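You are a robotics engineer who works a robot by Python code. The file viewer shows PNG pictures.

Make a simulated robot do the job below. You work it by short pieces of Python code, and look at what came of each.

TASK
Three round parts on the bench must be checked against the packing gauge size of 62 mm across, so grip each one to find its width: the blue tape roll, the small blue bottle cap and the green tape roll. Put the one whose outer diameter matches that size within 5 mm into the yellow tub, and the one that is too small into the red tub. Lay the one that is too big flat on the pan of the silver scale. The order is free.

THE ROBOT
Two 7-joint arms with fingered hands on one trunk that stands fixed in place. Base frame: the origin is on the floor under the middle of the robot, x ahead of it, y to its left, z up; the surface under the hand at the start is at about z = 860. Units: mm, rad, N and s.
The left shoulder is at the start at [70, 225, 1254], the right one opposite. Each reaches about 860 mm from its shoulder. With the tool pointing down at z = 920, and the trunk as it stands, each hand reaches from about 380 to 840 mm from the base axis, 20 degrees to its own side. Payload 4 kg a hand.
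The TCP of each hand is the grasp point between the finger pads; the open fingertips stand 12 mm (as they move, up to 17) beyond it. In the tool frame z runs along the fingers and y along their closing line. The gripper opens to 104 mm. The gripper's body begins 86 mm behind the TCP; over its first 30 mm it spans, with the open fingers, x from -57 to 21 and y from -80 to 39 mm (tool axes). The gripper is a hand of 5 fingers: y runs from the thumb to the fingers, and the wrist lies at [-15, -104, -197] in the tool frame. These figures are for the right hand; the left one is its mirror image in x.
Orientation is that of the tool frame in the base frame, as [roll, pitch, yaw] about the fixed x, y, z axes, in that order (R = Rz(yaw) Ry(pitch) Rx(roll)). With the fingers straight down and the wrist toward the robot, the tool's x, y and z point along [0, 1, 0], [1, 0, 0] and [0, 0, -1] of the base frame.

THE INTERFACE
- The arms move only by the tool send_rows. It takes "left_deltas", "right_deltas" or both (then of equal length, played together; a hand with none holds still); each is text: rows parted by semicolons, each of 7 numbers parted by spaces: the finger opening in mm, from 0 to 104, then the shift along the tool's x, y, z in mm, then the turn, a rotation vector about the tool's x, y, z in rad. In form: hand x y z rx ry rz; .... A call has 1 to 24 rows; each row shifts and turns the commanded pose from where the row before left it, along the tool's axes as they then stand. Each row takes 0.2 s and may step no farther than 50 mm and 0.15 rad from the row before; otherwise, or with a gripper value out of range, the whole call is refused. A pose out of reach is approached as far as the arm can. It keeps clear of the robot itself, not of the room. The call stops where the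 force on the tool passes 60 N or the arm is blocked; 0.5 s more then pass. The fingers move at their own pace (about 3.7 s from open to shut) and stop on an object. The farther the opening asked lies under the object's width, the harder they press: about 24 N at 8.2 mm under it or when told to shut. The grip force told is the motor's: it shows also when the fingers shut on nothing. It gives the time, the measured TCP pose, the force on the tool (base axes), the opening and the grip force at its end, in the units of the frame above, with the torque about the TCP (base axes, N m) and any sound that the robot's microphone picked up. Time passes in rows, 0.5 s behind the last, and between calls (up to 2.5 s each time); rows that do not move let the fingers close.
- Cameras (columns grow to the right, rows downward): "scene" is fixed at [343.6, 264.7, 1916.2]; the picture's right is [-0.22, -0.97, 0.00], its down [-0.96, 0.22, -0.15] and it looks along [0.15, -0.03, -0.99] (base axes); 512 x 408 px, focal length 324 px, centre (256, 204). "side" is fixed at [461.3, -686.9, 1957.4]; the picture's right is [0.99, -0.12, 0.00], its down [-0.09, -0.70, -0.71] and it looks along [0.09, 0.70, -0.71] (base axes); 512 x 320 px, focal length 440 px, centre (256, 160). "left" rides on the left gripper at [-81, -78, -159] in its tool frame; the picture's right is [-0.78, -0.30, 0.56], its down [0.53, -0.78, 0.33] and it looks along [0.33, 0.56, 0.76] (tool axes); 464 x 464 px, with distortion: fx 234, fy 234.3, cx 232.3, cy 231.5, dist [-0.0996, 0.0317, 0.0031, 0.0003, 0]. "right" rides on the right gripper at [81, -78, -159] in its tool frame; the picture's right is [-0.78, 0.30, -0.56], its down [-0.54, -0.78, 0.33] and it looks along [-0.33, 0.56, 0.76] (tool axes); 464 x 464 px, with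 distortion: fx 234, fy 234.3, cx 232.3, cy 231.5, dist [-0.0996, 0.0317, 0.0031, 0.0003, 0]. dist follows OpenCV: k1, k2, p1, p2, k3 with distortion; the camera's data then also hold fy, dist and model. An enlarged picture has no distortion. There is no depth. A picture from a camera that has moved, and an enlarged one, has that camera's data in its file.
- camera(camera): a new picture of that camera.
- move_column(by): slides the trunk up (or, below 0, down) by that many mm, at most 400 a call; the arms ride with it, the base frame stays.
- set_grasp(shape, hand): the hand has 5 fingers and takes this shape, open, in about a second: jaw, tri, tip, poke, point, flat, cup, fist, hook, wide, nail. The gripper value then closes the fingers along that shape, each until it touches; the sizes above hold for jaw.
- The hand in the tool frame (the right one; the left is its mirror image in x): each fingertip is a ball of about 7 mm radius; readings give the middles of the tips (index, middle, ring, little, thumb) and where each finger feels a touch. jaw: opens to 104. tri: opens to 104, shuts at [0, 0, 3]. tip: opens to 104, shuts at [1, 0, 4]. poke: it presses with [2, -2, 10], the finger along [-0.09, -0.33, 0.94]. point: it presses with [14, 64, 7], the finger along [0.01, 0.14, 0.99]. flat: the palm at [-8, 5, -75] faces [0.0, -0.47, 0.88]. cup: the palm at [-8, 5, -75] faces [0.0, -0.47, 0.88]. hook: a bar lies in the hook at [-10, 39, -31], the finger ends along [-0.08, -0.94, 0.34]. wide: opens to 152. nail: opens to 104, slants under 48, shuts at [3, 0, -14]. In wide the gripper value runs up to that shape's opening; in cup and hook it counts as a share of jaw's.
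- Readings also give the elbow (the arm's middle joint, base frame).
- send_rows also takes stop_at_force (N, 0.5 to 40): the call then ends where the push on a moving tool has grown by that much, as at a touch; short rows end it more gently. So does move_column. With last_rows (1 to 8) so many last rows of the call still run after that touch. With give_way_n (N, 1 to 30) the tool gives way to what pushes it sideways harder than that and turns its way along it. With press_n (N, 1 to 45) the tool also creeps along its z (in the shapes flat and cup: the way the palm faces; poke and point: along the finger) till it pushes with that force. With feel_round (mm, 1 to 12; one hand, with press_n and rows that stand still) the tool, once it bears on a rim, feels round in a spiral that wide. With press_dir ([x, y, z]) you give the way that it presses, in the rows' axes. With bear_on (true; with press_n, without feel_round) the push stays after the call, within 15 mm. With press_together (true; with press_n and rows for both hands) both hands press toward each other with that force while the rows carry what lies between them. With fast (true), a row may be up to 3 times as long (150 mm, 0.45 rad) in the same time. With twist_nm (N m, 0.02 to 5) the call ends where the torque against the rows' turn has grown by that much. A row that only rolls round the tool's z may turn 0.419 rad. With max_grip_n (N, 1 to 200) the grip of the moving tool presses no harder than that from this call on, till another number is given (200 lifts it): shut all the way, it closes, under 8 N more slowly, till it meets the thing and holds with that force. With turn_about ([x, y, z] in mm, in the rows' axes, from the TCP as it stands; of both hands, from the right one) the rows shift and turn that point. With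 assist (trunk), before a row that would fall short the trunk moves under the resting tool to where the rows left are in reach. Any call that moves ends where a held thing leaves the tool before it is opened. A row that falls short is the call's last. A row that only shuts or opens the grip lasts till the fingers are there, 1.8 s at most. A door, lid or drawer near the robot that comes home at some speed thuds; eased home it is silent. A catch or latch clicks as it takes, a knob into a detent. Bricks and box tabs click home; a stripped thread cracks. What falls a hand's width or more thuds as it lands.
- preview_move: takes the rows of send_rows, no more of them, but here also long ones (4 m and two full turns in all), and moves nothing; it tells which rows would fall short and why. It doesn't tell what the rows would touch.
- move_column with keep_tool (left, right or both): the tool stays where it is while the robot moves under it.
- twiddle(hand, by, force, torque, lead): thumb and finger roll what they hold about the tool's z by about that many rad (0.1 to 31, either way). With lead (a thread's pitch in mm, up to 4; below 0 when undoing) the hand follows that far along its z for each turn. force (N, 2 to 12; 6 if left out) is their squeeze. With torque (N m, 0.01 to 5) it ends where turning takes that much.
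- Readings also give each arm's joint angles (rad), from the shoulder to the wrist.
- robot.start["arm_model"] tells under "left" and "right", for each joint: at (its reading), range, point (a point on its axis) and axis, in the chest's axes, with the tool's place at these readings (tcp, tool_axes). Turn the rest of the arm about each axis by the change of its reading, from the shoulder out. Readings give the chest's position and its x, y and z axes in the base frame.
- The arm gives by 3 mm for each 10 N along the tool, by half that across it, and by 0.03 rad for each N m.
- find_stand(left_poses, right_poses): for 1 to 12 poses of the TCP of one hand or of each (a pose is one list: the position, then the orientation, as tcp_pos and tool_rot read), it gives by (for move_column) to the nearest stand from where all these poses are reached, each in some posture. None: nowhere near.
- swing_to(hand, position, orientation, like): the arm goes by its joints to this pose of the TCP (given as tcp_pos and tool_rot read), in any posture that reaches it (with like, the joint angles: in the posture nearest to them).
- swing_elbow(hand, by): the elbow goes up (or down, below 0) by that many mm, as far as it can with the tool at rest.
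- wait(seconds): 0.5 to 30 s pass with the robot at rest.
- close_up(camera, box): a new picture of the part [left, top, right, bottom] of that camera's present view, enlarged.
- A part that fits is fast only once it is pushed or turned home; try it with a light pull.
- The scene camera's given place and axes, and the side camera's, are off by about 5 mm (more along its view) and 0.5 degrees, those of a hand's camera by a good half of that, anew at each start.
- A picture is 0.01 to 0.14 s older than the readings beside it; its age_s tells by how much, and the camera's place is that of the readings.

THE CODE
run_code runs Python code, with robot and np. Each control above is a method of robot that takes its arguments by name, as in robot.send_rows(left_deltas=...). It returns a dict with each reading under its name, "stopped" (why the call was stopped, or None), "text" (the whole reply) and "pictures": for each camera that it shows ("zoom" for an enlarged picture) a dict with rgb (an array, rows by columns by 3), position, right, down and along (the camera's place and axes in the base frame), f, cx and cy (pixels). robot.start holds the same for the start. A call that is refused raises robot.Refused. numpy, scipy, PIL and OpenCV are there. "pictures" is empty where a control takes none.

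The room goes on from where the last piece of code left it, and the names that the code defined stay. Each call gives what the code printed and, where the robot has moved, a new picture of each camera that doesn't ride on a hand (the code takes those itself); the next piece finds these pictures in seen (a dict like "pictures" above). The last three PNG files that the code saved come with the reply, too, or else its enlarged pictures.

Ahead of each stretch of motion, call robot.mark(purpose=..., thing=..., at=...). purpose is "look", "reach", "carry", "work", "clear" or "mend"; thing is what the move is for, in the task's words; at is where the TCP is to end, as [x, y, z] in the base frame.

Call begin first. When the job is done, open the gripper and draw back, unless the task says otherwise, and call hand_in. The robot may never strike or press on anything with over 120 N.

Request:
begin()

```text
The code runs in /workdir/runs/start0.
time: 0.0
left_tcp_pos: [449.2, 414.7, 1207.6]
left_tool_rot: [3.141, -0.001, 1.572]
left_force: [0.8, -0.2, -0.2]
left_ft_torque: [-0.04, 0.02, 0.01]
left_opening: 103.7
left_finger_force: 0.0
left_shape: jaw
left_fingertips: [[-6.4, 58.6, 3.0], [10.9, 59.6, 3.7], [28.5, 59.2, 0.4], [43.0, 56.9, -19.2], [0.5, -59.4, 1.9]]
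left_joint angles: [0.29, 1.726, 0.108, 2.026, 1.593, -1.283, 0.487]
left_elbow: [72.8, 552.2, 1310.3]
right_tcp_pos: [536.2, 3.0, 1143.0]
right_tool_rot: [-3.141, -0.001, 1.571]
right_force: [-0.7, 0.0, 0.2]
right_ft_torque: [0.03, 0.0, 0.03]
right_opening: 103.8
right_finger_force: 0.1
right_shape: jaw
right_fingertips: [[6.2, 58.2, 3.6], [-10.6, 59.1, 4.2], [-28.4, 58.6, 0.1], [-43.5, 58.1, -18.1], [-0.1, -59.6, 2.6]]
right_joint angles: [1.831, 0.346, -1.599, 1.805, -1.96, 1.503, -1.665]
right_elbow: [376.8, -318.8, 1334.8]
trunk travel left (down, up): [-749.0, 191.0]
chest position: [0.1, -0.0, 1253.1]
chest axes: [[1.0, 0.0004, -0.0002], [-0.0004, 1.0, -0.0002], [0.0002, 0.0002, 1.0]]
at 0 s; pictures: scene, side
```

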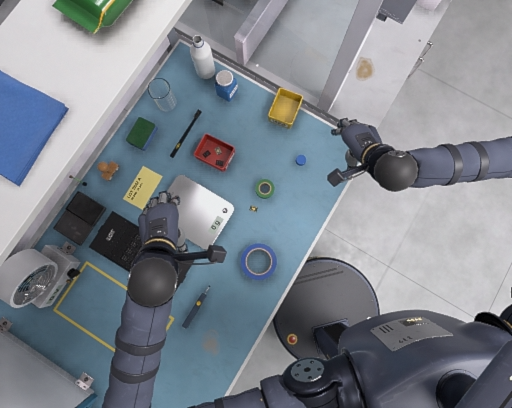

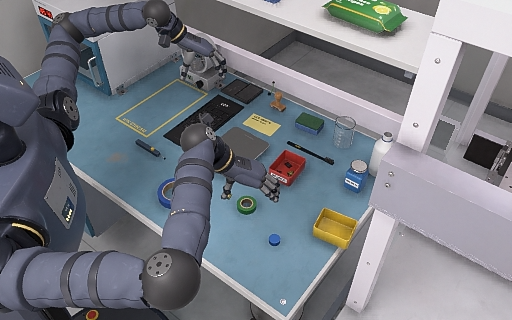

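```python
from PIL import Image
import json
print(robot.start.keys())
for k,v in robot.start['pictures'].items():
    print(k,{a:b for a,b in v.items() if a!='rgb'})
print(robot.start['arm_model'])
Z={}
def cu(name,cam,box):
    r=robot.close_up(camera=cam,box=box)
    p=r['pictures']['zoom']; Z[name]=p
    Image.fromarray(p['rgb']).save(name+'.png')
    print(name,p['rgb'].shape,{a:b for a,b in p.items() if a!='rgb'})
    return p
cu('s1','scene',[150,70,350,290])
cu('d1','side',[140,110,380,280])
```

```text
dict_keys(['stopped', 'text', 'time', 'left_tcp_pos', 'left_tool_rot', 'left_force', 'left_ft_torque', 'left_opening', 'left_finger_force', 'left_shape', 'left_fingertips', 'left_joint angles', 'left_elbow', 'right_tcp_pos', 'right_tool_rot', 'right_force', 'right_ft_torque', 'right_opening', 'right_finger_force', 'right_shape', 'right_fingertips', 'right_joint angles', 'right_elbow', 'trunk travel left (down, up)', 'chest position', 'chest axes', 'pictures', 'arm_model'])
scene {'position': array([ 343.6,  264.7, 1916.2]), 'right': array([-0.2241, -0.9746,  0.    ]), 'down': array([-0.963 ,  0.2215, -0.1534]), 'along': array([ 0.1495, -0.0344, -0.9882]), 'f': 323.7, 'cx': 256.0, 'cy': 204.0, 'age_s': 0.048}
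right {'position': array([ 457.9,   85.2, 1302.9]), 'right': array([ 0.2961, -0.7754,  0.5578]), 'down': array([-0.7773, -0.535 , -0.3311]), 'along': array([ 0.5551, -0.3355, -0.7611]), 'f': 234.0, 'cx': 232.3, 'cy': 231.5, 'fy': 234.3, 'dist': array([-0.0996,  0.0317,  0.0031,  0.0003,  0.    ]), 'model': 'radial', 'age_s': 0.036}
left {'position': array([ 370.8,  332.5, 1366.1]), 'right': array([-0.2961, -0.7771, -0.5555]), 'down': array([-0.7776,  0.5338, -0.3322]), 'along': array([ 0.5546,  0.3336, -0.7623]), 'f': 234.0, 'cx': 232.3, 'cy': 231.5, 'fy': 234.3, 'dist': array([-0.0996,  0.0317,  0.0031,  0.0003,  0.    ]), 'model': 'radial', 'age_s': 0.025}
side {'position': array([ 461.3, -686.9, 1957.4]), 'right': array([ 0.9922, -0.125 ,  0.    ]), 'down': array([-0.0882, -0.7   , -0.7086]), 'along': array([ 0.0885,  0.7031, -0.7056]), 'f': 439.6, 'cx': 256.0, 'cy': 160.0, 'age_s': 0.046}
{'left': {'at': [0.29007, 1.72561, 0.10873, 2.02545, 1.59418, -1.28299, 0.48712], 'range': [[-1.15192, 2.96706], [-0.40143, 2.56563], [-2.56563, 2.56563], [0.03491, 2.51327], [-2.86234, 2.86234], [-2.00713, 2.00713], [-3.00197, 3.00197]], 'point': [[69.8, 154.8, 0.1], [69.8, 224.8, 0.1], [65.4, 322.6, 14.8], [73.7, 550.5, 56.7], [165.1, 523.6, 90.8], [343.7, 428.9, 150.4], [376.8, 428.9, 106.5]], 'axis': [[0.0, -1.0, -0.0002], [0.9582, 0.0, 0.2862], [0.0441, -0.988, -0.1479], [0.385, 0.1534, -0.9101], [-0.8476, 0.449, -0.2829], [-0.3741, -0.8836, -0.2815], [-0.6015, 0.0001, 0.7989]], 'slides': [False, False, False, False, False, False, False], 'tcp': [448.1, 413.9, -46.9], 'tool_axes': [[0.0002, 1.0, 0.0], [1.0, -0.0002, -0.0004], [-0.0004, 0.0, -1.0]]}, 'right': {'at': [1.83155, 0.34558, -1.59907, 1.80415, -1.9607, 1.50308, -1.6647], 'range': [[-1.15192, 2.96706], [-0.40143, 2.56563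], [-2.56563, 2.56563], [0.03491, 2.51327], [-2.86234, 2.86234], [-2.00713, 2.00713], [-3.00197, 3.00197]], 'point': [[69.8, -155.2, 0.1], [69.8, -225.2, 0.0], [159.8, -258.8, 24.1], [376.5, -318.2, 81.3], [407.1, -221.9, 86.5], [431.4, -12.5, 87.1], [464.5, -12.5, 43.2]], 'axis': [[0.0, -1.0, -0.0002], [0.2579, 0.0002, -0.9662], [0.909, -0.3389, 0.2426], [-0.2486, 0.0264, 0.9683], [0.1153, 0.9933, 0.0025], [-0.7951, 0.0938, -0.5992], [0.6019, 0.0003, -0.7986]], 'slides': [False, False, False, False, False, False, False], 'tcp': [535.9, 2.5, -110.2], 'tool_axes': [[-0.0002, 1.0, 0.0003], [1.0, 0.0002, 0.0001], [0.0001, 0.0003, -1.0]]}}
s1 (408, 512, 3) {'position': array([ 343.6,  264.7, 1916.2]), 'right': array([-0.2241, -0.9746,  0.    ]), 'down': array([-0.963 ,  0.2215, -0.1534]), 'along': array([ 0.1495, -0.0344, -0.9882]), 'f': 600.3, 'cx': 267.1, 'cy': 248.5, 'age_s': 0.048}
d1 (320, 512, 3) {'position': array([ 461.3, -686.9, 1957.4]), 'right': array([ 0.9922, -0.125 ,  0.    ]), 'down': array([-0.0882, -0.7   , -0.7086]), 'along': array([ 0.0885,  0.7031, -0.7056]), 'f': 827.5, 'cx': 248.5, 'cy': 94.1, 'age_s': 0.046}
at 0 s; pictures: s1.png, d1.png
```

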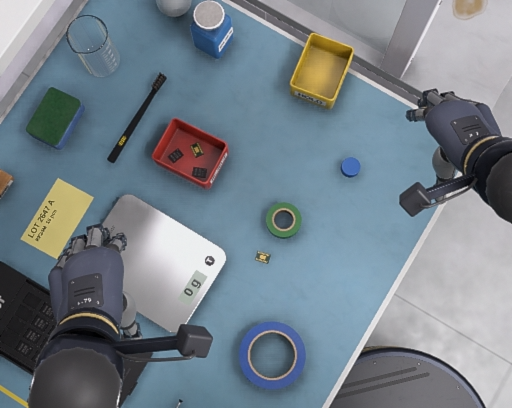

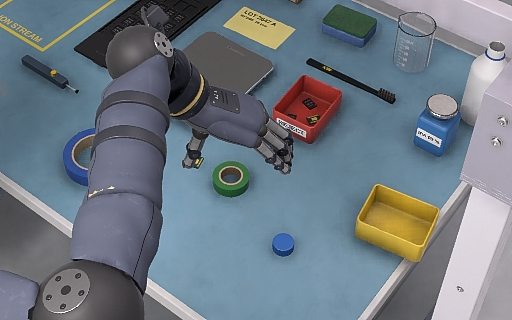

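```python
cu('s_blue','scene',[225,233,295,289])
cu('s_green','scene',[245,145,315,201])
cu('s_scale','scene',[150,165,260,253])
```

```text
s_blue (408, 512, 3) {'position': array([ 343.6,  264.7, 1916.2]), 'right': array([-0.2241, -0.9746,  0.    ]), 'down': array([-0.963 ,  0.2215, -0.1534]), 'along': array([ 0.1495, -0.0344, -0.9882]), 'f': 2358.3, 'cx': 226.9, 'cy': -211.3, 'age_s': 0.048}
s_green (408, 512, 3) {'position': array([ 343.6,  264.7, 1916.2]), 'right': array([-0.2241, -0.9746,  0.    ]), 'down': array([-0.963 ,  0.2215, -0.1534]), 'along': array([ 0.1495, -0.0344, -0.9882]), 'f': 2358.3, 'cx': 81.1, 'cy': 429.9, 'age_s': 0.048}
s_scale (408, 512, 3) {'position': array([ 343.6,  264.7, 1916.2]), 'right': array([-0.2241, -0.9746,  0.    ]), 'down': array([-0.963 ,  0.2215, -0.1534]), 'along': array([ 0.1495, -0.0344, -0.9882]), 'f': 1500.7, 'cx': 492.5, 'cy': 180.8, 'age_s': 0.048}
at 0 s; pictures: s_blue.png, s_green.png, s_scale.png
```

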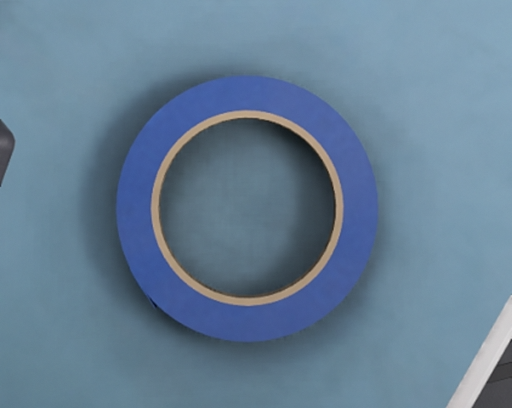

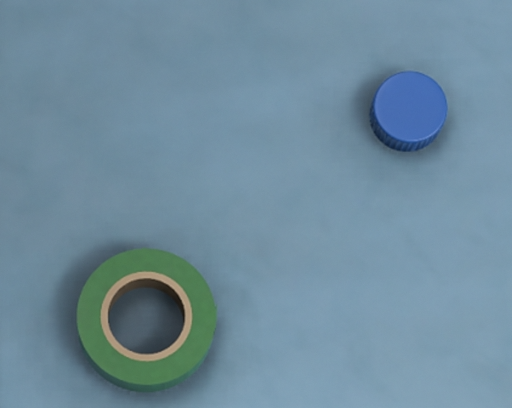

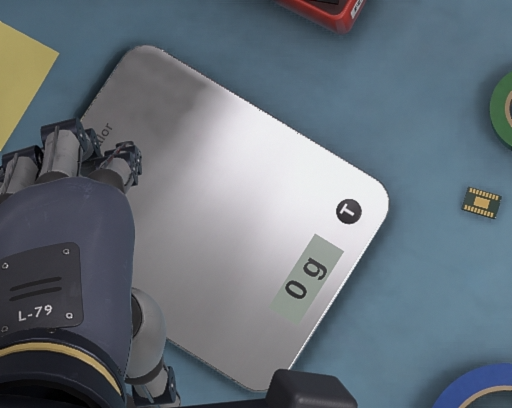

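```python
cu('d_green','side',[215,190,305,252])
cu('d_scale','side',[205,120,315,190])
cu('d_yel','side',[290,200,380,256])
```

```text
d_green (320, 512, 3) {'position': array([ 461.3, -686.9, 1957.4]), 'right': array([ 0.9922, -0.125 ,  0.    ]), 'down': array([-0.0882, -0.7   , -0.7086]), 'along': array([ 0.0885,  0.7031, -0.7056]), 'f': 2268.9, 'cx': 235.4, 'cy': -154.8, 'age_s': 0.046}
d_scale (320, 512, 3) {'position': array([ 461.3, -686.9, 1957.4]), 'right': array([ 0.9922, -0.125 ,  0.    ]), 'down': array([-0.0882, -0.7   , -0.7086]), 'along': array([ 0.0885,  0.7031, -0.7056]), 'f': 2009.6, 'cx': 237.7, 'cy': 182.9, 'age_s': 0.046}
d_yel (320, 512, 3) {'position': array([ 461.3, -686.9, 1957.4]), 'right': array([ 0.9922, -0.125 ,  0.    ]), 'down': array([-0.0882, -0.7   , -0.7086]), 'along': array([ 0.0885,  0.7031, -0.7056]), 'f': 2500.8, 'cx': -193.4, 'cy': -226.8, 'age_s': 0.046}
at 0 s; pictures: d_green.png, d_scale.png, d_yel.png
```

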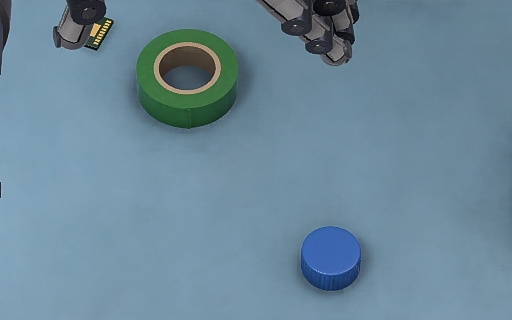

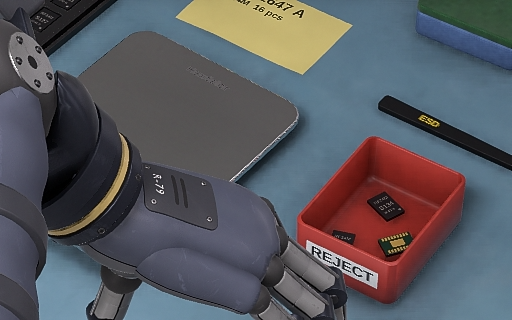

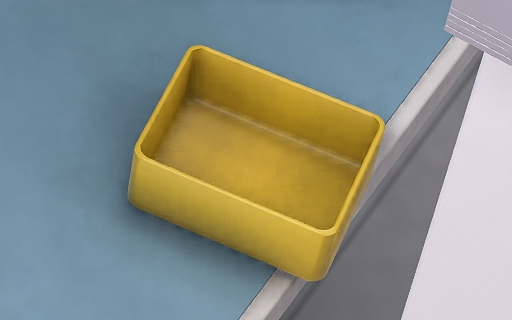

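```python
cu('s_tubs','scene',[185,80,315,183])
for c in ('left','right'):
    p=robot.camera(camera=c)['pictures'][c]; Z[c+'0']=p
    Image.fromarray(p['rgb']).resize((928,928),Image.LANCZOS).save(c+'0.png')
```

```text
s_tubs (408, 512, 3) {'position': array([ 343.6,  264.7, 1916.2]), 'right': array([-0.2241, -0.9746,  0.    ]), 'down': array([-0.963 ,  0.2215, -0.1534]), 'along': array([ 0.1495, -0.0344, -0.9882]), 'f': 1274.8, 'cx': 279.6, 'cy': 489.5, 'age_s': 0.048}
at 0 s; pictures: s_tubs.png, left0.png, right0.png
```

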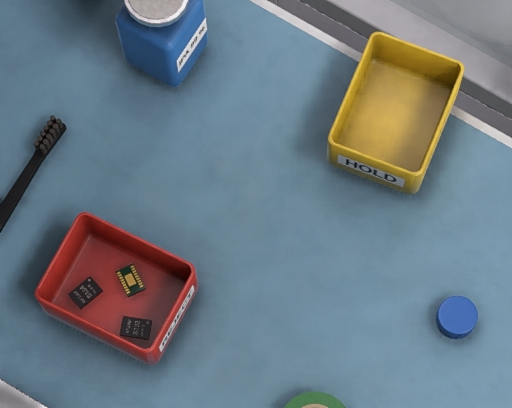

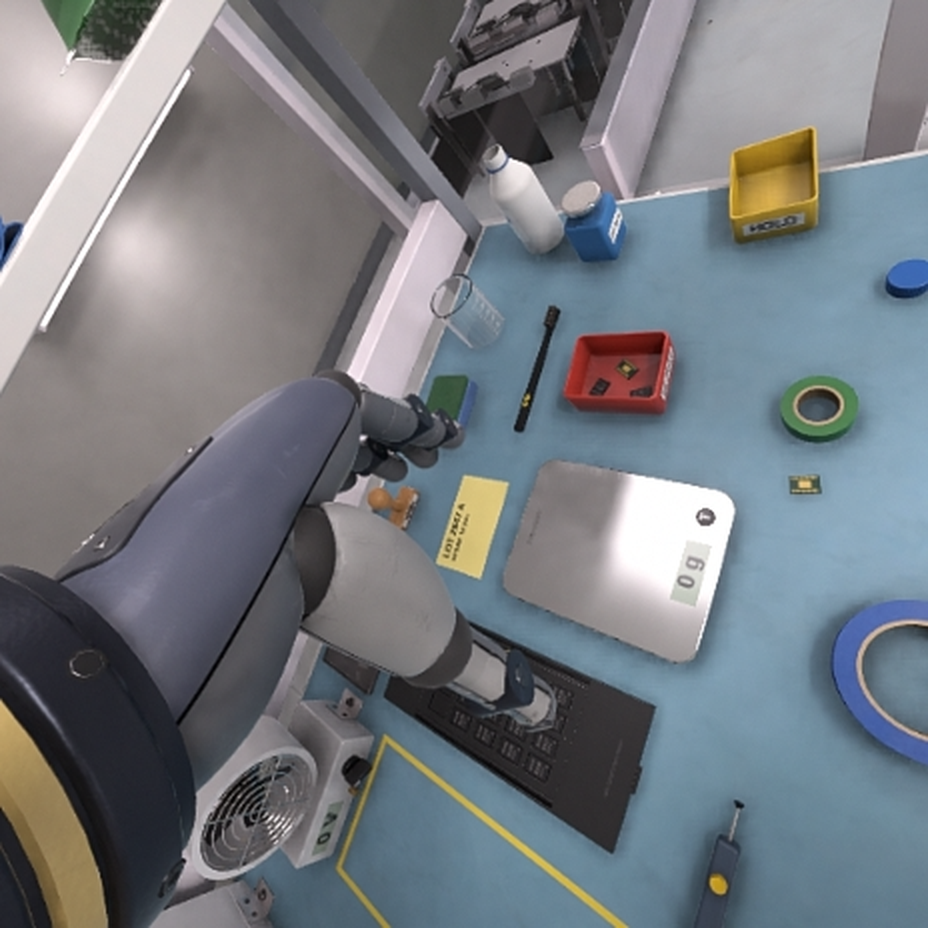

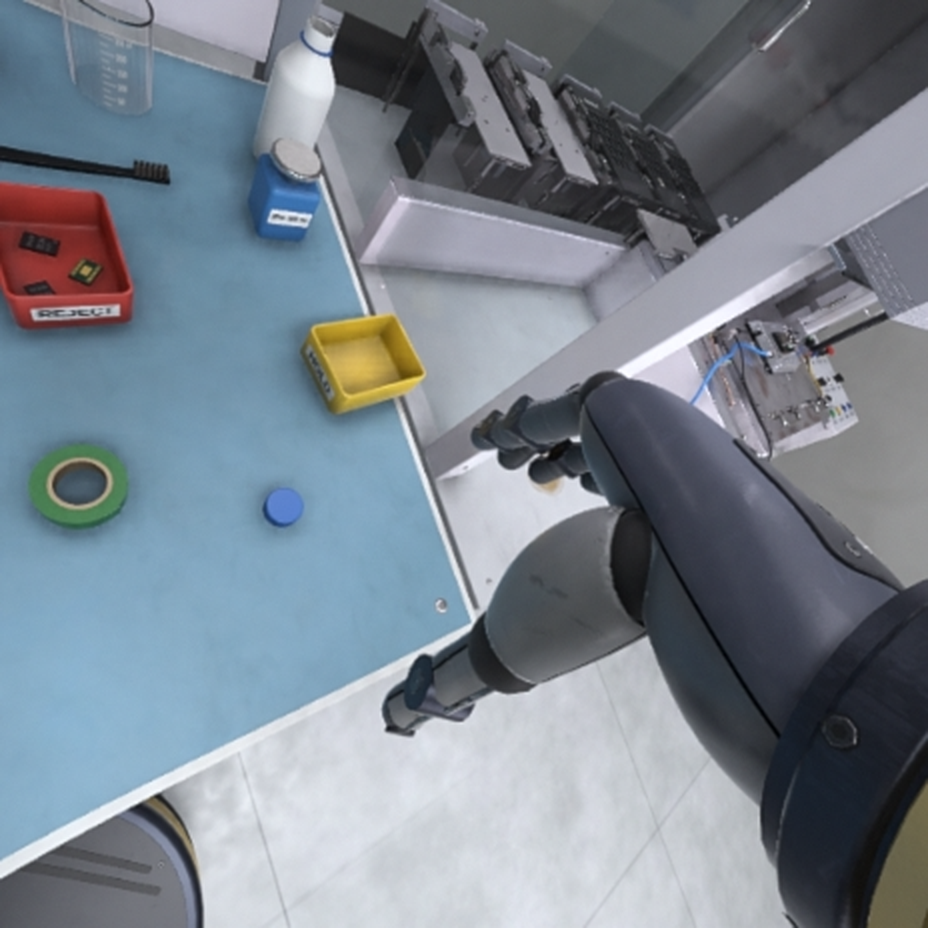

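```python
import cv2
def ray(p,u,v):
    if 'dist' in p and p.get('dist') is not None:
        K=np.array([[p['f'],0,p['cx']],[0,p.get('fy',p['f']),p['cy']],[0,0,1]])
        x,y=cv2.undistortPoints(np.array([[[u,v]]],float),K,np.array(p['dist']))[0,0]
    else:
        x=(u-p['cx'])/p['f']; y=(v-p['cy'])/p['f']
    d=np.array(p['along'])+x*np.array(p['right'])+y*np.array(p['down'])
    return np.array(p['position'],float),d/np.linalg.norm(d)
def onz(p,u,v,z):
    o,d=ray(p,u,v); return o+d*(z-o[2])/d[2]
def tri(*obs):
    A=np.zeros((3,3));b=np.zeros(3);rs=[]
    for p,u,v in obs:
        o,d=ray(p,u,v);M=np.eye(3)-np.outer(d,d);A+=M;b+=M@o;rs.append((o,M))
    X=np.linalg.solve(A,b)
    return X,[round(float(np.linalg.norm(M@(X-o))),1) for o,M in rs]
def proj(p,X):
    X=np.atleast_2d(np.array(X,float))-np.array(p['position'])
    c=np.stack([X@p['right'],X@p['down'],X@p['along']],1)
    if 'dist' in p and p.get('dist') is not None:
        K=np.array([[p['f'],0,p['cx']],[0,p.get('fy',p['f']),p['cy']],[0,0,1]])
        return cv2.projectPoints(c,np.zeros(3),np.zeros(3),K,np.array(p['dist']))[0][:,0]
    return np.stack([p['cx']+p['f']*c[:,0]/c[:,2],p['cy']+p['f']*c[:,1]/c[:,2]],1)
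np.set_printoptions(precision=1,suppress=True)
print('green top',tri((Z['s_green'],146.5,316),(Z['d_green'],187,68),(Z['right0'],79/2,483/2),(Z['left0'],819/2,405/2)))
print('cap top',tri((Z['s_green'],410.5,106),(Z['d_green'],331,250),(Z['right0'],283/2,506/2)))
cu('l_blue','left',[390,285,464,395])
cu('l_scale','left',[240,215,380,345])
cu('r_parts','right',[0,190,180,300])
```

```text
green top (array([542.1, 188.3, 893.6]), [1.4, 0.8, 1.1, 1.3])
cap top (array([609.5,  51.4, 885.6]), [1.3, 0.6, 1.0])
l_blue (464, 464, 3) {'position': array([ 370.8,  332.5, 1366.1]), 'right': array([-0.3, -0.8, -0.6]), 'down': array([-0.8,  0.5, -0.3]), 'along': array([ 0.6,  0.3, -0.8]), 'f': 909.6, 'cx': -523.8, 'cy': -215.5, 'age_s': 0.025}
l_scale (464, 464, 3) {'position': array([ 370.8,  332.5, 1366.1]), 'right': array([-0.3, -0.8, -0.6]), 'down': array([-0.8,  0.5, -0.3]), 'along': array([ 0.6,  0.3, -0.8]), 'f': 734.3, 'cx': -24.2, 'cy': 72.9, 'age_s': 0.025}
r_parts (464, 464, 3) {'position': array([ 457.9,   85.2, 1302.9]), 'right': array([ 0.3, -0.8,  0.6]), 'down': array([-0.8, -0.5, -0.3]), 'along': array([ 0.6, -0.3, -0.8]), 'f': 546.2, 'cx': 586.7, 'cy': 200.3, 'age_s': 0.036}
at 0 s; pictures: l_blue.png, l_scale.png, r_parts.png
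```

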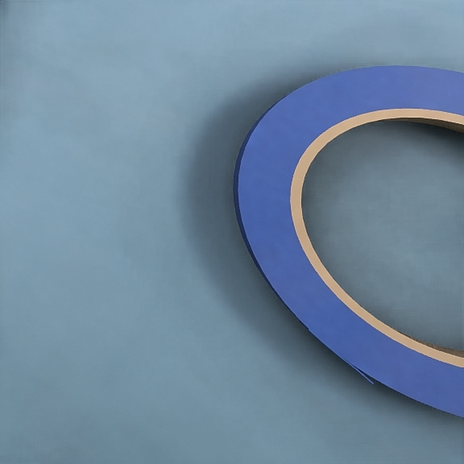

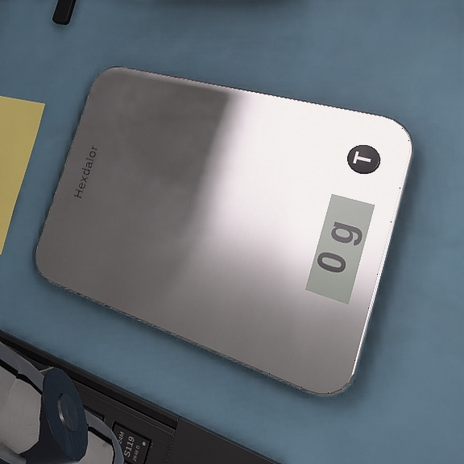

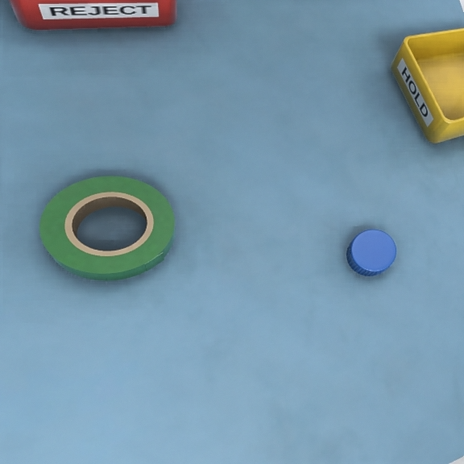

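```python
cu('d_blue','side',[145,168,215,218])
cu('r_yel','right',[135,140,230,225])
cu('l_red','left',[270,150,350,222])
```

```text
d_blue (320, 512, 3) {'position': array([ 461.3, -686.9, 1957.4]), 'right': array([ 1. , -0.1,  0. ]), 'down': array([-0.1, -0.7, -0.7]), 'along': array([ 0.1,  0.7, -0.7]), 'f': 2813.4, 'cx': 742.4, 'cy': -51.2, 'age_s': 0.046}
r_yel (464, 464, 3) {'position': array([ 457.9,   85.2, 1302.9]), 'right': array([ 0.3, -0.8,  0.6]), 'down': array([-0.8, -0.5, -0.3]), 'along': array([ 0.6, -0.3, -0.8]), 'f': 1103.8, 'cx': 474.7, 'cy': 471.0, 'age_s': 0.036}
l_red (464, 464, 3) {'position': array([ 370.8,  332.5, 1366.1]), 'right': array([-0.3, -0.8, -0.6]), 'down': array([-0.8,  0.5, -0.3]), 'along': array([ 0.6,  0.3, -0.8]), 'f': 1286.0, 'cx': -207.6, 'cy': 491.1, 'age_s': 0.025}
at 0 s; pictures: d_blue.png, r_yel.png, l_red.png
```

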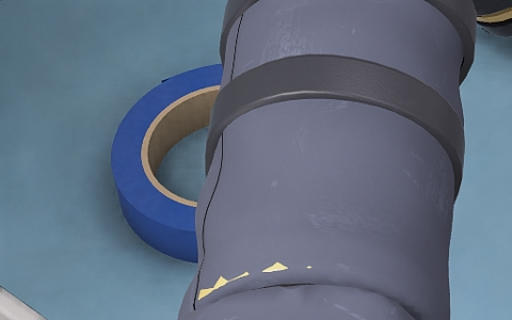

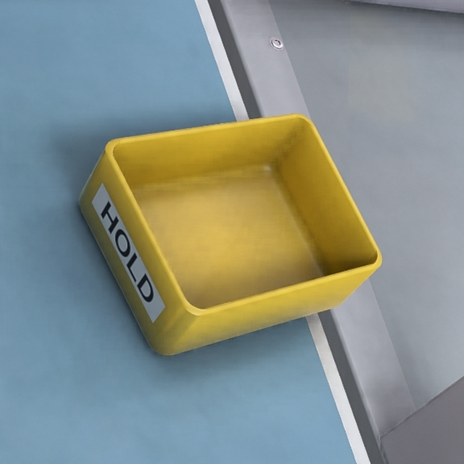

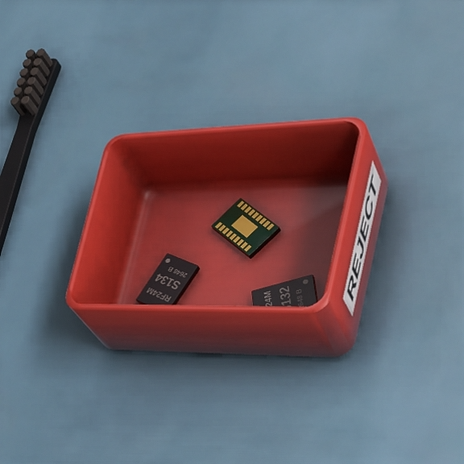

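```python
S=Z['s_tubs'];D=Z['d_yel'];R_=Z['r_yel']
# yellow rim outer corners (rounded)
yc={}
yc['A']=tri((S,329,139),(D,195,46),(R_,107,143))   # label side, far
yc['B']=tri((S,420,178),(D,135,153),(R_,193,315))  # label side, near
yc['C']=tri((S,463,65),(D,332,234),(R_,381,263))
yc['D']=tri((S,375,33),(D,383,120),(R_,304,116))
for k,v in yc.items(): print('Y',k,v)
print('Y bottom B',tri((S,414,192),(D,130,202),(R_,160,355)))
L=Z['l_red'];D=Z['d_scale']
rc={}
rc['A']=tri((S,81,213),(L,109,139),(D,464,177))
rc['B']=tri((S,195,266),(L,362,121),(D,389,269))
rc['C']=tri((S,152,354),(L,324,311),(D,298,221))
rc['D']=tri((S,36,296),(L,67,304),(D,371,137))
for k,v in rc.items(): print('R',k,v)
print('T button',tri((Z['s_scale'],348.5,211.5),(Z['l_scale'],363.5,159.5)))
print('note corner',tri((Z['s_scale'],59,53),(Z['l_scale'],45,103),(Z['d_scale'],352,25)))
print('chip',tri((Z['s_scale'],482,203),(Z['left0'],805/2,484/2)))
print('scale corner',tri((Z['s_scale'],141,46),(Z['l_scale'],102,72),(Z['d_scale'],297,107)))
```

```text
Y A (array([772.8, 123.1, 913.7]), [0.8, 0.9, 0.6])
Y B (array([724.3,  57.6, 914.3]), [1.3, 0.4, 0.9])
Y C (array([812.4,  -2.2, 912.2]), [1.0, 0.2, 1.0])
Y D (array([857.5,  63.1, 912.7]), [0.9, 0.1, 0.9])
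Y bottom B (array([726.9,  57.3, 872. ]), [1.1, 0.9, 0.4])
R A (array([756. , 333.8, 918.1]), [3.7, 3.4, 1.4])
R B (array([688.7, 253.4, 916.6]), [2.7, 1.8, 2.1])
R C (array([627.5, 304.3, 917.9]), [2.4, 1.4, 2.3])
R D (array([695.4, 383.9, 918.5]), [3.5, 3.0, 1.4])
T button (array([494.2, 327.6, 926.7]), [0.7, 0.7])
note corner (array([670.6, 503.1, 902.7]), [18.3, 21.6, 38.4])
chip (array([485.2, 240. , 895.6]), [0.7, 0.7])
scale corner (array([647.5, 444.5, 897.5]), [3.1, 3.0, 3.0])
at 0 s; pictures: none, as the robot has not moved
```

```python
def ortho(p,c,z,half=80,s=4,ang=0,grid=10):
    n=int(2*half*s)
    a=(np.arange(n)+.5)/s-half
    U,V=np.meshgrid(a,-a)   # U along direction ang (right), V to its left (up)
    e1=np.array([np.cos(ang),np.sin(ang)]);e2=np.array([-np.sin(ang),np.cos(ang)])
    P=np.stack([c[0]+U*e1[0]+V*e2[0],c[1]+U*e1[1]+V*e2[1],np.full_like(U,z)],-1).reshape(-1,3)
    uv=proj(p,P).reshape(n,n,2).astype(np.float32)-0.5
    im=cv2.remap(np.ascontiguousarray(p['rgb']),uv[...,0],uv[...,1],cv2.INTER_CUBIC)
    ov=im.copy()
    for g in np.arange(-half//grid*grid,half+1,grid):
        q=int((g+half)*s); col=(255,255,255) if g%50 else (255,0,255)
        cv2.line(ov,(q,0),(q,n),col,1);cv2.line(ov,(0,q),(n,q),col,1)
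    return cv2.addWeighted(ov,.35,im,.65,0)
def zoom_at(name,cam,X,halfmm,base=None):
    b=base if base is not None else (robot.camera(camera=cam)['pictures'][cam])
    uv=proj(b,X)[0]; d=(np.array(X)-b['position'])@b['along']; h=halfmm*b['f']/d
    H,W=b['rgb'].shape[:2]
    box=[max(0,uv[0]-h*W/H),max(0,uv[1]-h),min(W,uv[0]+h*W/H),min(H,uv[1]+h)]
    p=robot.close_up(camera=cam,box=[int(round(x)) for x in box])['pictures']['zoom'];Z[name]=p
    return p
def save(name,*ims): 
    h=max(i.shape[0] for i in ims)
    Image.fromarray(np.hstack([np.pad(i,((0,h-i.shape[0]),(0,0),(0,0))) for i in ims])).save(name)
YC=np.mean([v[0] for v in yc.values()],0);RC=np.mean([v[0] for v in rc.values()],0)
print(YC,RC)
zoom_at('s_yel','scene',YC,90);zoom_at('s_red','scene',RC,90)
ya=np.radians(-34.8)
save('o1.png',*[ortho(Z[k],YC,913,70,4,ya) for k in('s_yel','d_yel','r_yel')])
ra=np.radians(49.8)
save('o2.png',*[ortho(Z[k],RC,917,70,4,ra) for k in('s_red','d_scale','l_red')])
save('o3.png',*[ortho(Z[k],[550,440],895,140,2,ra) for k in('s_scale','d_scale','l_scale')])
```

```text
[791.8  60.4 913.2] [691.9 318.8 917.8]
at 0 s; pictures: o1.png, o2.png, o3.png
```

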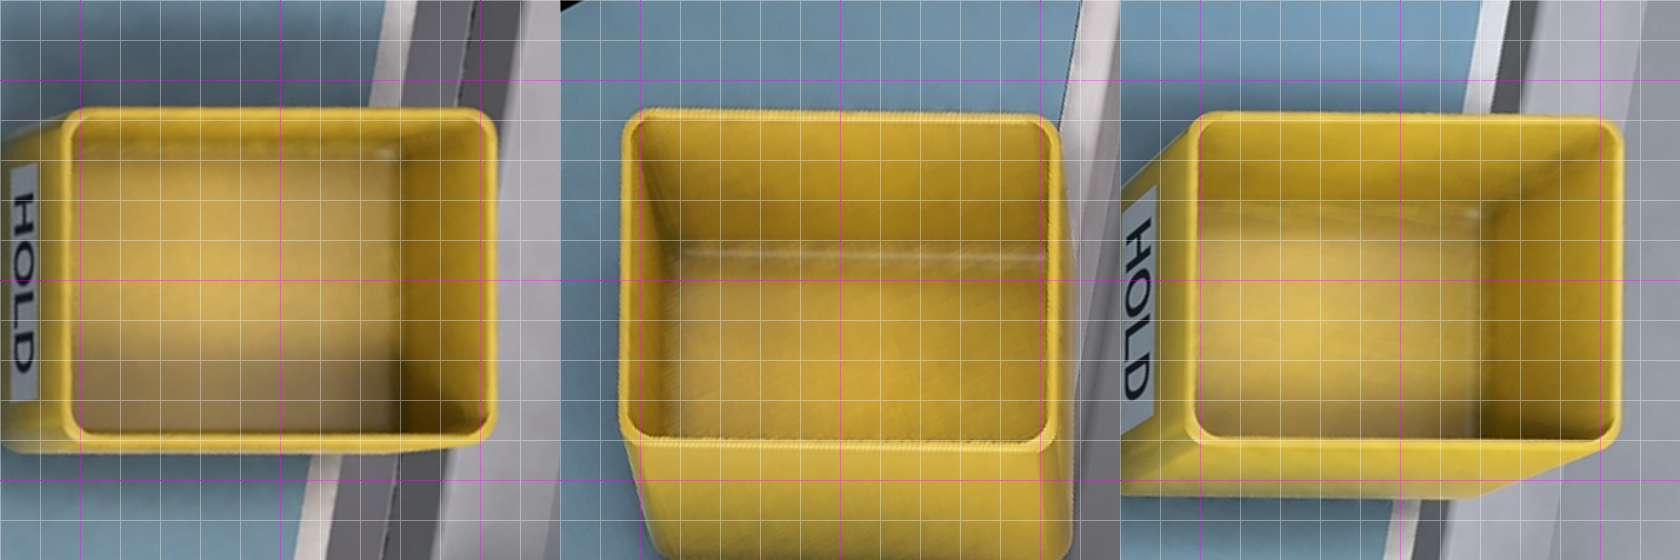

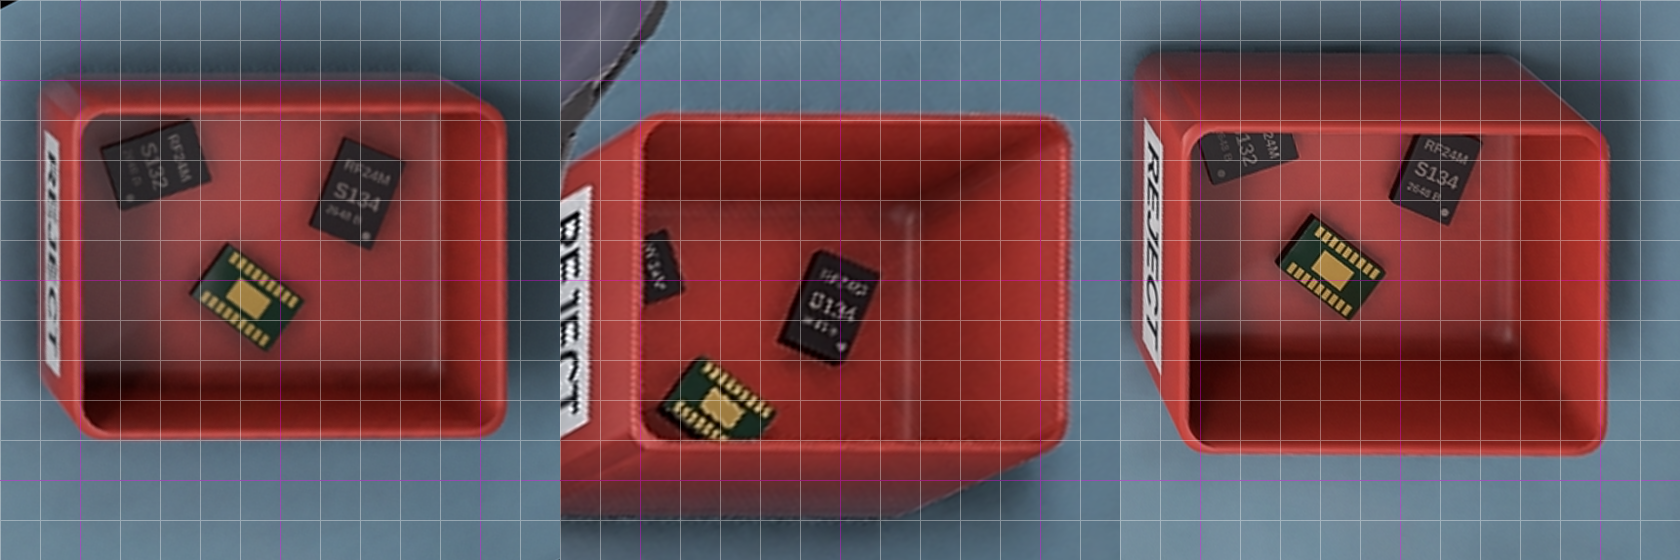

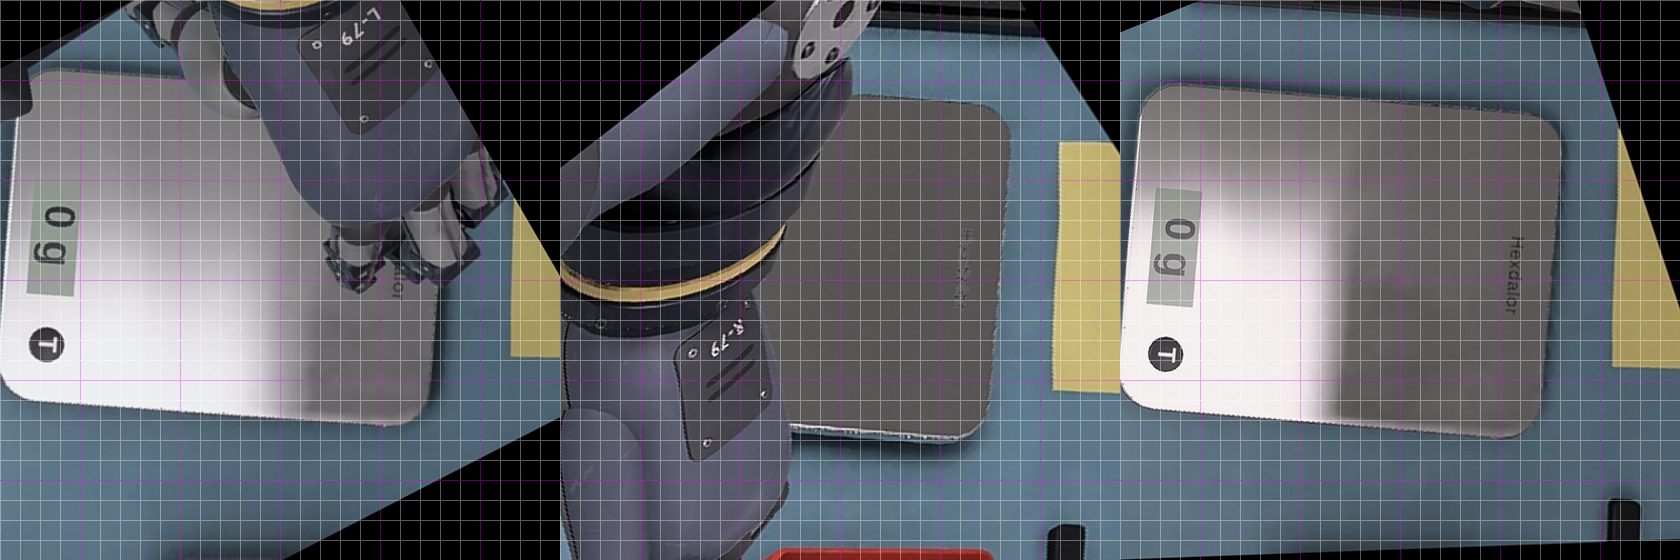

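```python
B={c:robot.camera(camera=c)['pictures'][c] for c in('scene','side','left','right')}
F={'green':([542,188,893],'scene side left right'),
   'cap':([609.5,51.4,886],'scene side left right'),
   'gold':(tri((Z['s_tubs'],131,280),(Z['d_scale'],397,243))[0],'scene side left right'),
   'esd':(tri((B['scene'],177,147),(Z['d_scale'],430,121))[0],'scene side left'),
   'note':(tri((B['scene'],134,188),(B['side'],262,120))[0],'scene side left'),
   'pen':(tri((B['scene'],199,303),(B['side'],153,149))[0],'scene side left'),
   'stud':(tri((Z['right0'],441/2,605/2),(B['side'],284,301))[0],'side right'),
   'blue':(onz(Z['s_blue'],247,208,896),'scene side left'),
   'chip':(onz(Z['s_scale'],482,203,875),'scene side left')}
rows=[];PT={}
for k,(X,cs) in F.items():
    X=np.array(X,float);print(k,X)
    h=64 if k=='blue' else 32
    ims=[]
    for c in('scene','side','left','right'):
        if c in cs:
            p=zoom_at(k+'_'+c,c,X,h*1.6,B[c]); im=ortho(p,X,X[2],h,128/h,0,grid=1000)
        else: im=np.zeros((256,256,3),np.uint8)
        PT[k,c]=im; ims.append(im)
    rows.append(np.hstack(ims))
Image.fromarray(np.vstack(rows[:5])).save('f1.png');Image.fromarray(np.vstack(rows[5:])).save('f2.png')
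```

```text
green [542. 188. 893.]
cap [609.5  51.4 886. ]
gold [704.6 311.  878.1]
esd [753.8 444.2 870.5]
note [645.7 608.3 871.2]
pen [241.6 466.1 899.7]
stud [ 605.2 -138.2  869.8]
blue [319.9 261.4 896. ]
chip [487.4 239.2 875. ]
at 0 s; pictures: f1.png, f2.png
```

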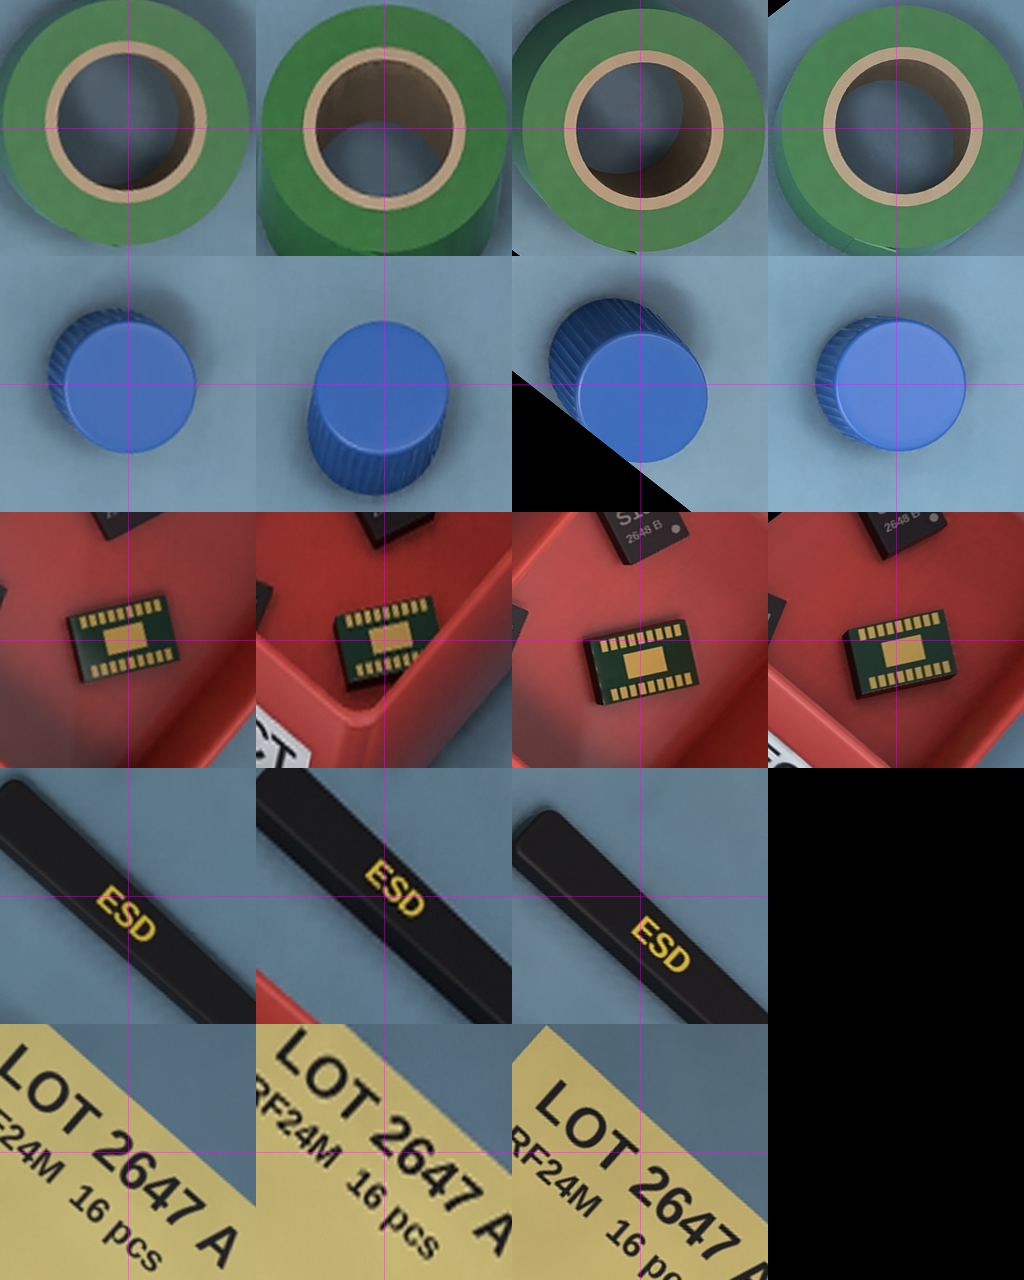

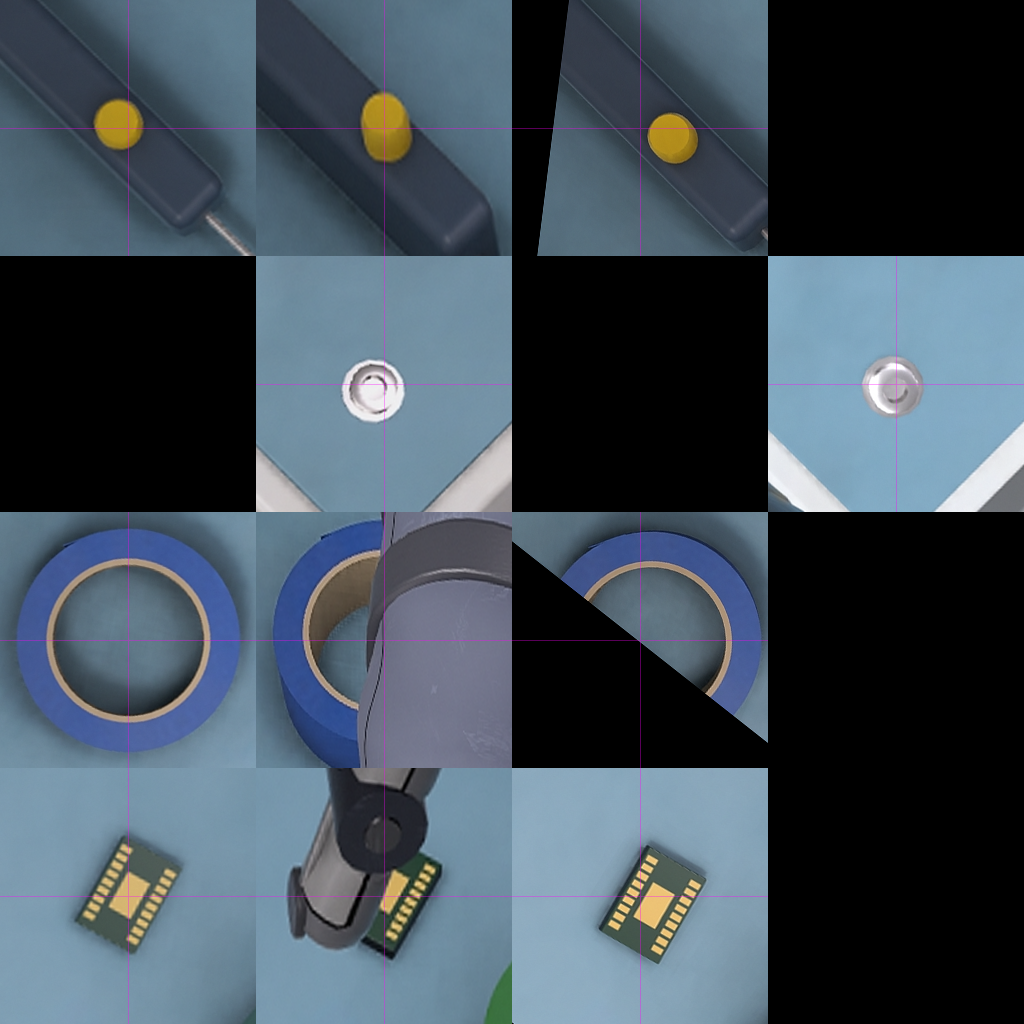

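```python
from scipy.optimize import least_squares
from scipy.spatial.transform import Rotation as Rot
pix={'green':dict(scene=(126,122),side=(128.5,129),left=(132,130),right=(135,126.5)),
'cap':dict(scene=(129.5,130.5),side=(125.5,131),left=(131,141.5),right=(131.5,129)),
'gold':dict(scene=(125,126),side=(134.5,126),left=(133.5,150),right=(135,139)),
'esd':dict(scene=(126,146),side=(139,121),left=(149,177)),
'note':dict(scene=(134,143),side=(156,128),left=(159,178)),
'pen':dict(scene=(118,121),side=(128,114),left=(158,135)),
'stud':dict(side=(117,134),right=(125,130)),
'blue':dict(scene=(128.5,128.5),side=(129,119),left=(139,130)),
'chip':dict(scene=(129.5,126),left=(141.5,138),side=(134,123))}
cams=['scene','side','left','right'];names=list(pix)
OBS=[]
for k in names:
    X=np.array(F[k][0],float);s=2 if k=='blue' else 4
    for c,(u,v) in pix[k].items():
        P=X+np.array([(u-128)/s,-(v-128)/s,0]);o=np.array(B[c]['position']);d=P-o
        OBS.append((k,c,o,d/np.linalg.norm(d)))
sig={'scene':(4,.4),'side':(4,.4),'left':(2,.22),'right':(2,.22)}
def res(x):
    r=[]
    for i,c in enumerate(cams):
        r+=list(x[6*i:6*i+3]/sig[c][0])+list(np.degrees(x[6*i+3:6*i+6])/sig[c][1])
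    for k,c,o,d in OBS:
        i=cams.index(c);X=x[24+3*names.index(k):][:3]
        dd=Rot.from_rotvec(x[6*i+3:6*i+6]).apply(d)
        r+=list(np.cross(X-o-x[6*i:6*i+3],dd)/0.35)
    return np.array(r)
x0=np.r_[np.zeros(24),np.concatenate([np.array(F[k][0],float) for k in names])]
sol=least_squares(res,x0,x_scale=np.r_[np.tile([1,1,1,.002,.002,.002],4),np.ones(3*len(names))])
cov=np.linalg.inv(sol.jac.T@sol.jac);sd=np.sqrt(np.diag(cov))
print(2*sol.cost)
np.set_printoptions(precision=2,suppress=True)
for i,c in enumerate(cams): print(c,sol.x[6*i:6*i+3],np.degrees(sol.x[6*i+3:6*i+6]))
W={}
for j,k in enumerate(names): W[k]=sol.x[24+3*j:27+3*j];print(k,W[k],sd[24+3*j:27+3*j])
def RR(rpy): return Rot.from_euler('xyz',rpy).as_matrix()
COR={}
for i,c in enumerate(cams):
    t,w=sol.x[6*i:6*i+3],sol.x[6*i+3:6*i+6]
    A=np.stack([B[c]['right'],B[c]['down'],B[c]['along']],1)
    COR[c]=(A.T@t,A.T@w)   # in camera axes
def fix(p,c):
    q=dict(p);A=np.stack([p['right'],p['down'],p['along']],1)
    t,w=COR[c];q['position']=np.array(p['position'])+A@t
    A2=A@Rot.from_rotvec(w).as_matrix();q['right'],q['down'],q['along']=A2.T
    return q
YC=np.array([791.8,60.4,913]);RC=np.array([692,319,913])
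save('o1.png',*[ortho(fix(Z[k],c),YC,913,70,4,ya) for k,c in(('s_yel','scene'),('d_yel','side'),('r_yel','right'))])
save('o2.png',*[ortho(fix(Z[k],c),RC,913,70,4,ra) for k,c in(('s_red','scene'),('d_scale','side'),('l_red','left'))])
save('o3.png',*[ortho(fix(Z[k],c),[525,425],888,140,2,np.radians(45.5)) for k,c in(('s_scale','scene'),('d_scale','side'),('l_scale','left'))])
```

```text
10.423593275395291
scene [ 0.37  0.22 -2.32] [ 0.03 -0.19 -0.56]
side [ 0.74  0.37 -1.03] [-0.26 -0.17  0.02]
left [-0.34  1.88  1.21] [0.15 0.09 0.12]
right [ 0.07 -2.02 -0.37] [-0.12 -0.03  0.03]
green [546.05 187.74 882.86] [1.85 1.78 2.51]
cap [612.85  47.85 879.61] [1.96 1.83 2.55]
gold [710.17 308.91 871.02] [2.12 1.99 2.65]
esd [758.58 436.26 870.23] [2.3  2.24 2.81]
note [656.09 603.8  864.85] [2.27 2.65 3.  ]
pen [243.8  471.57 886.7 ] [2.03 2.19 3.08]
stud [ 606.3  -143.76  865.67] [2.07 2.13 2.56]
blue [323.68 262.11 889.27] [1.82 1.82 2.66]
chip [492.31 238.54 866.58] [1.85 1.82 2.59]
at 0 s; pictures: o1.png, o2.png, o3.png
```

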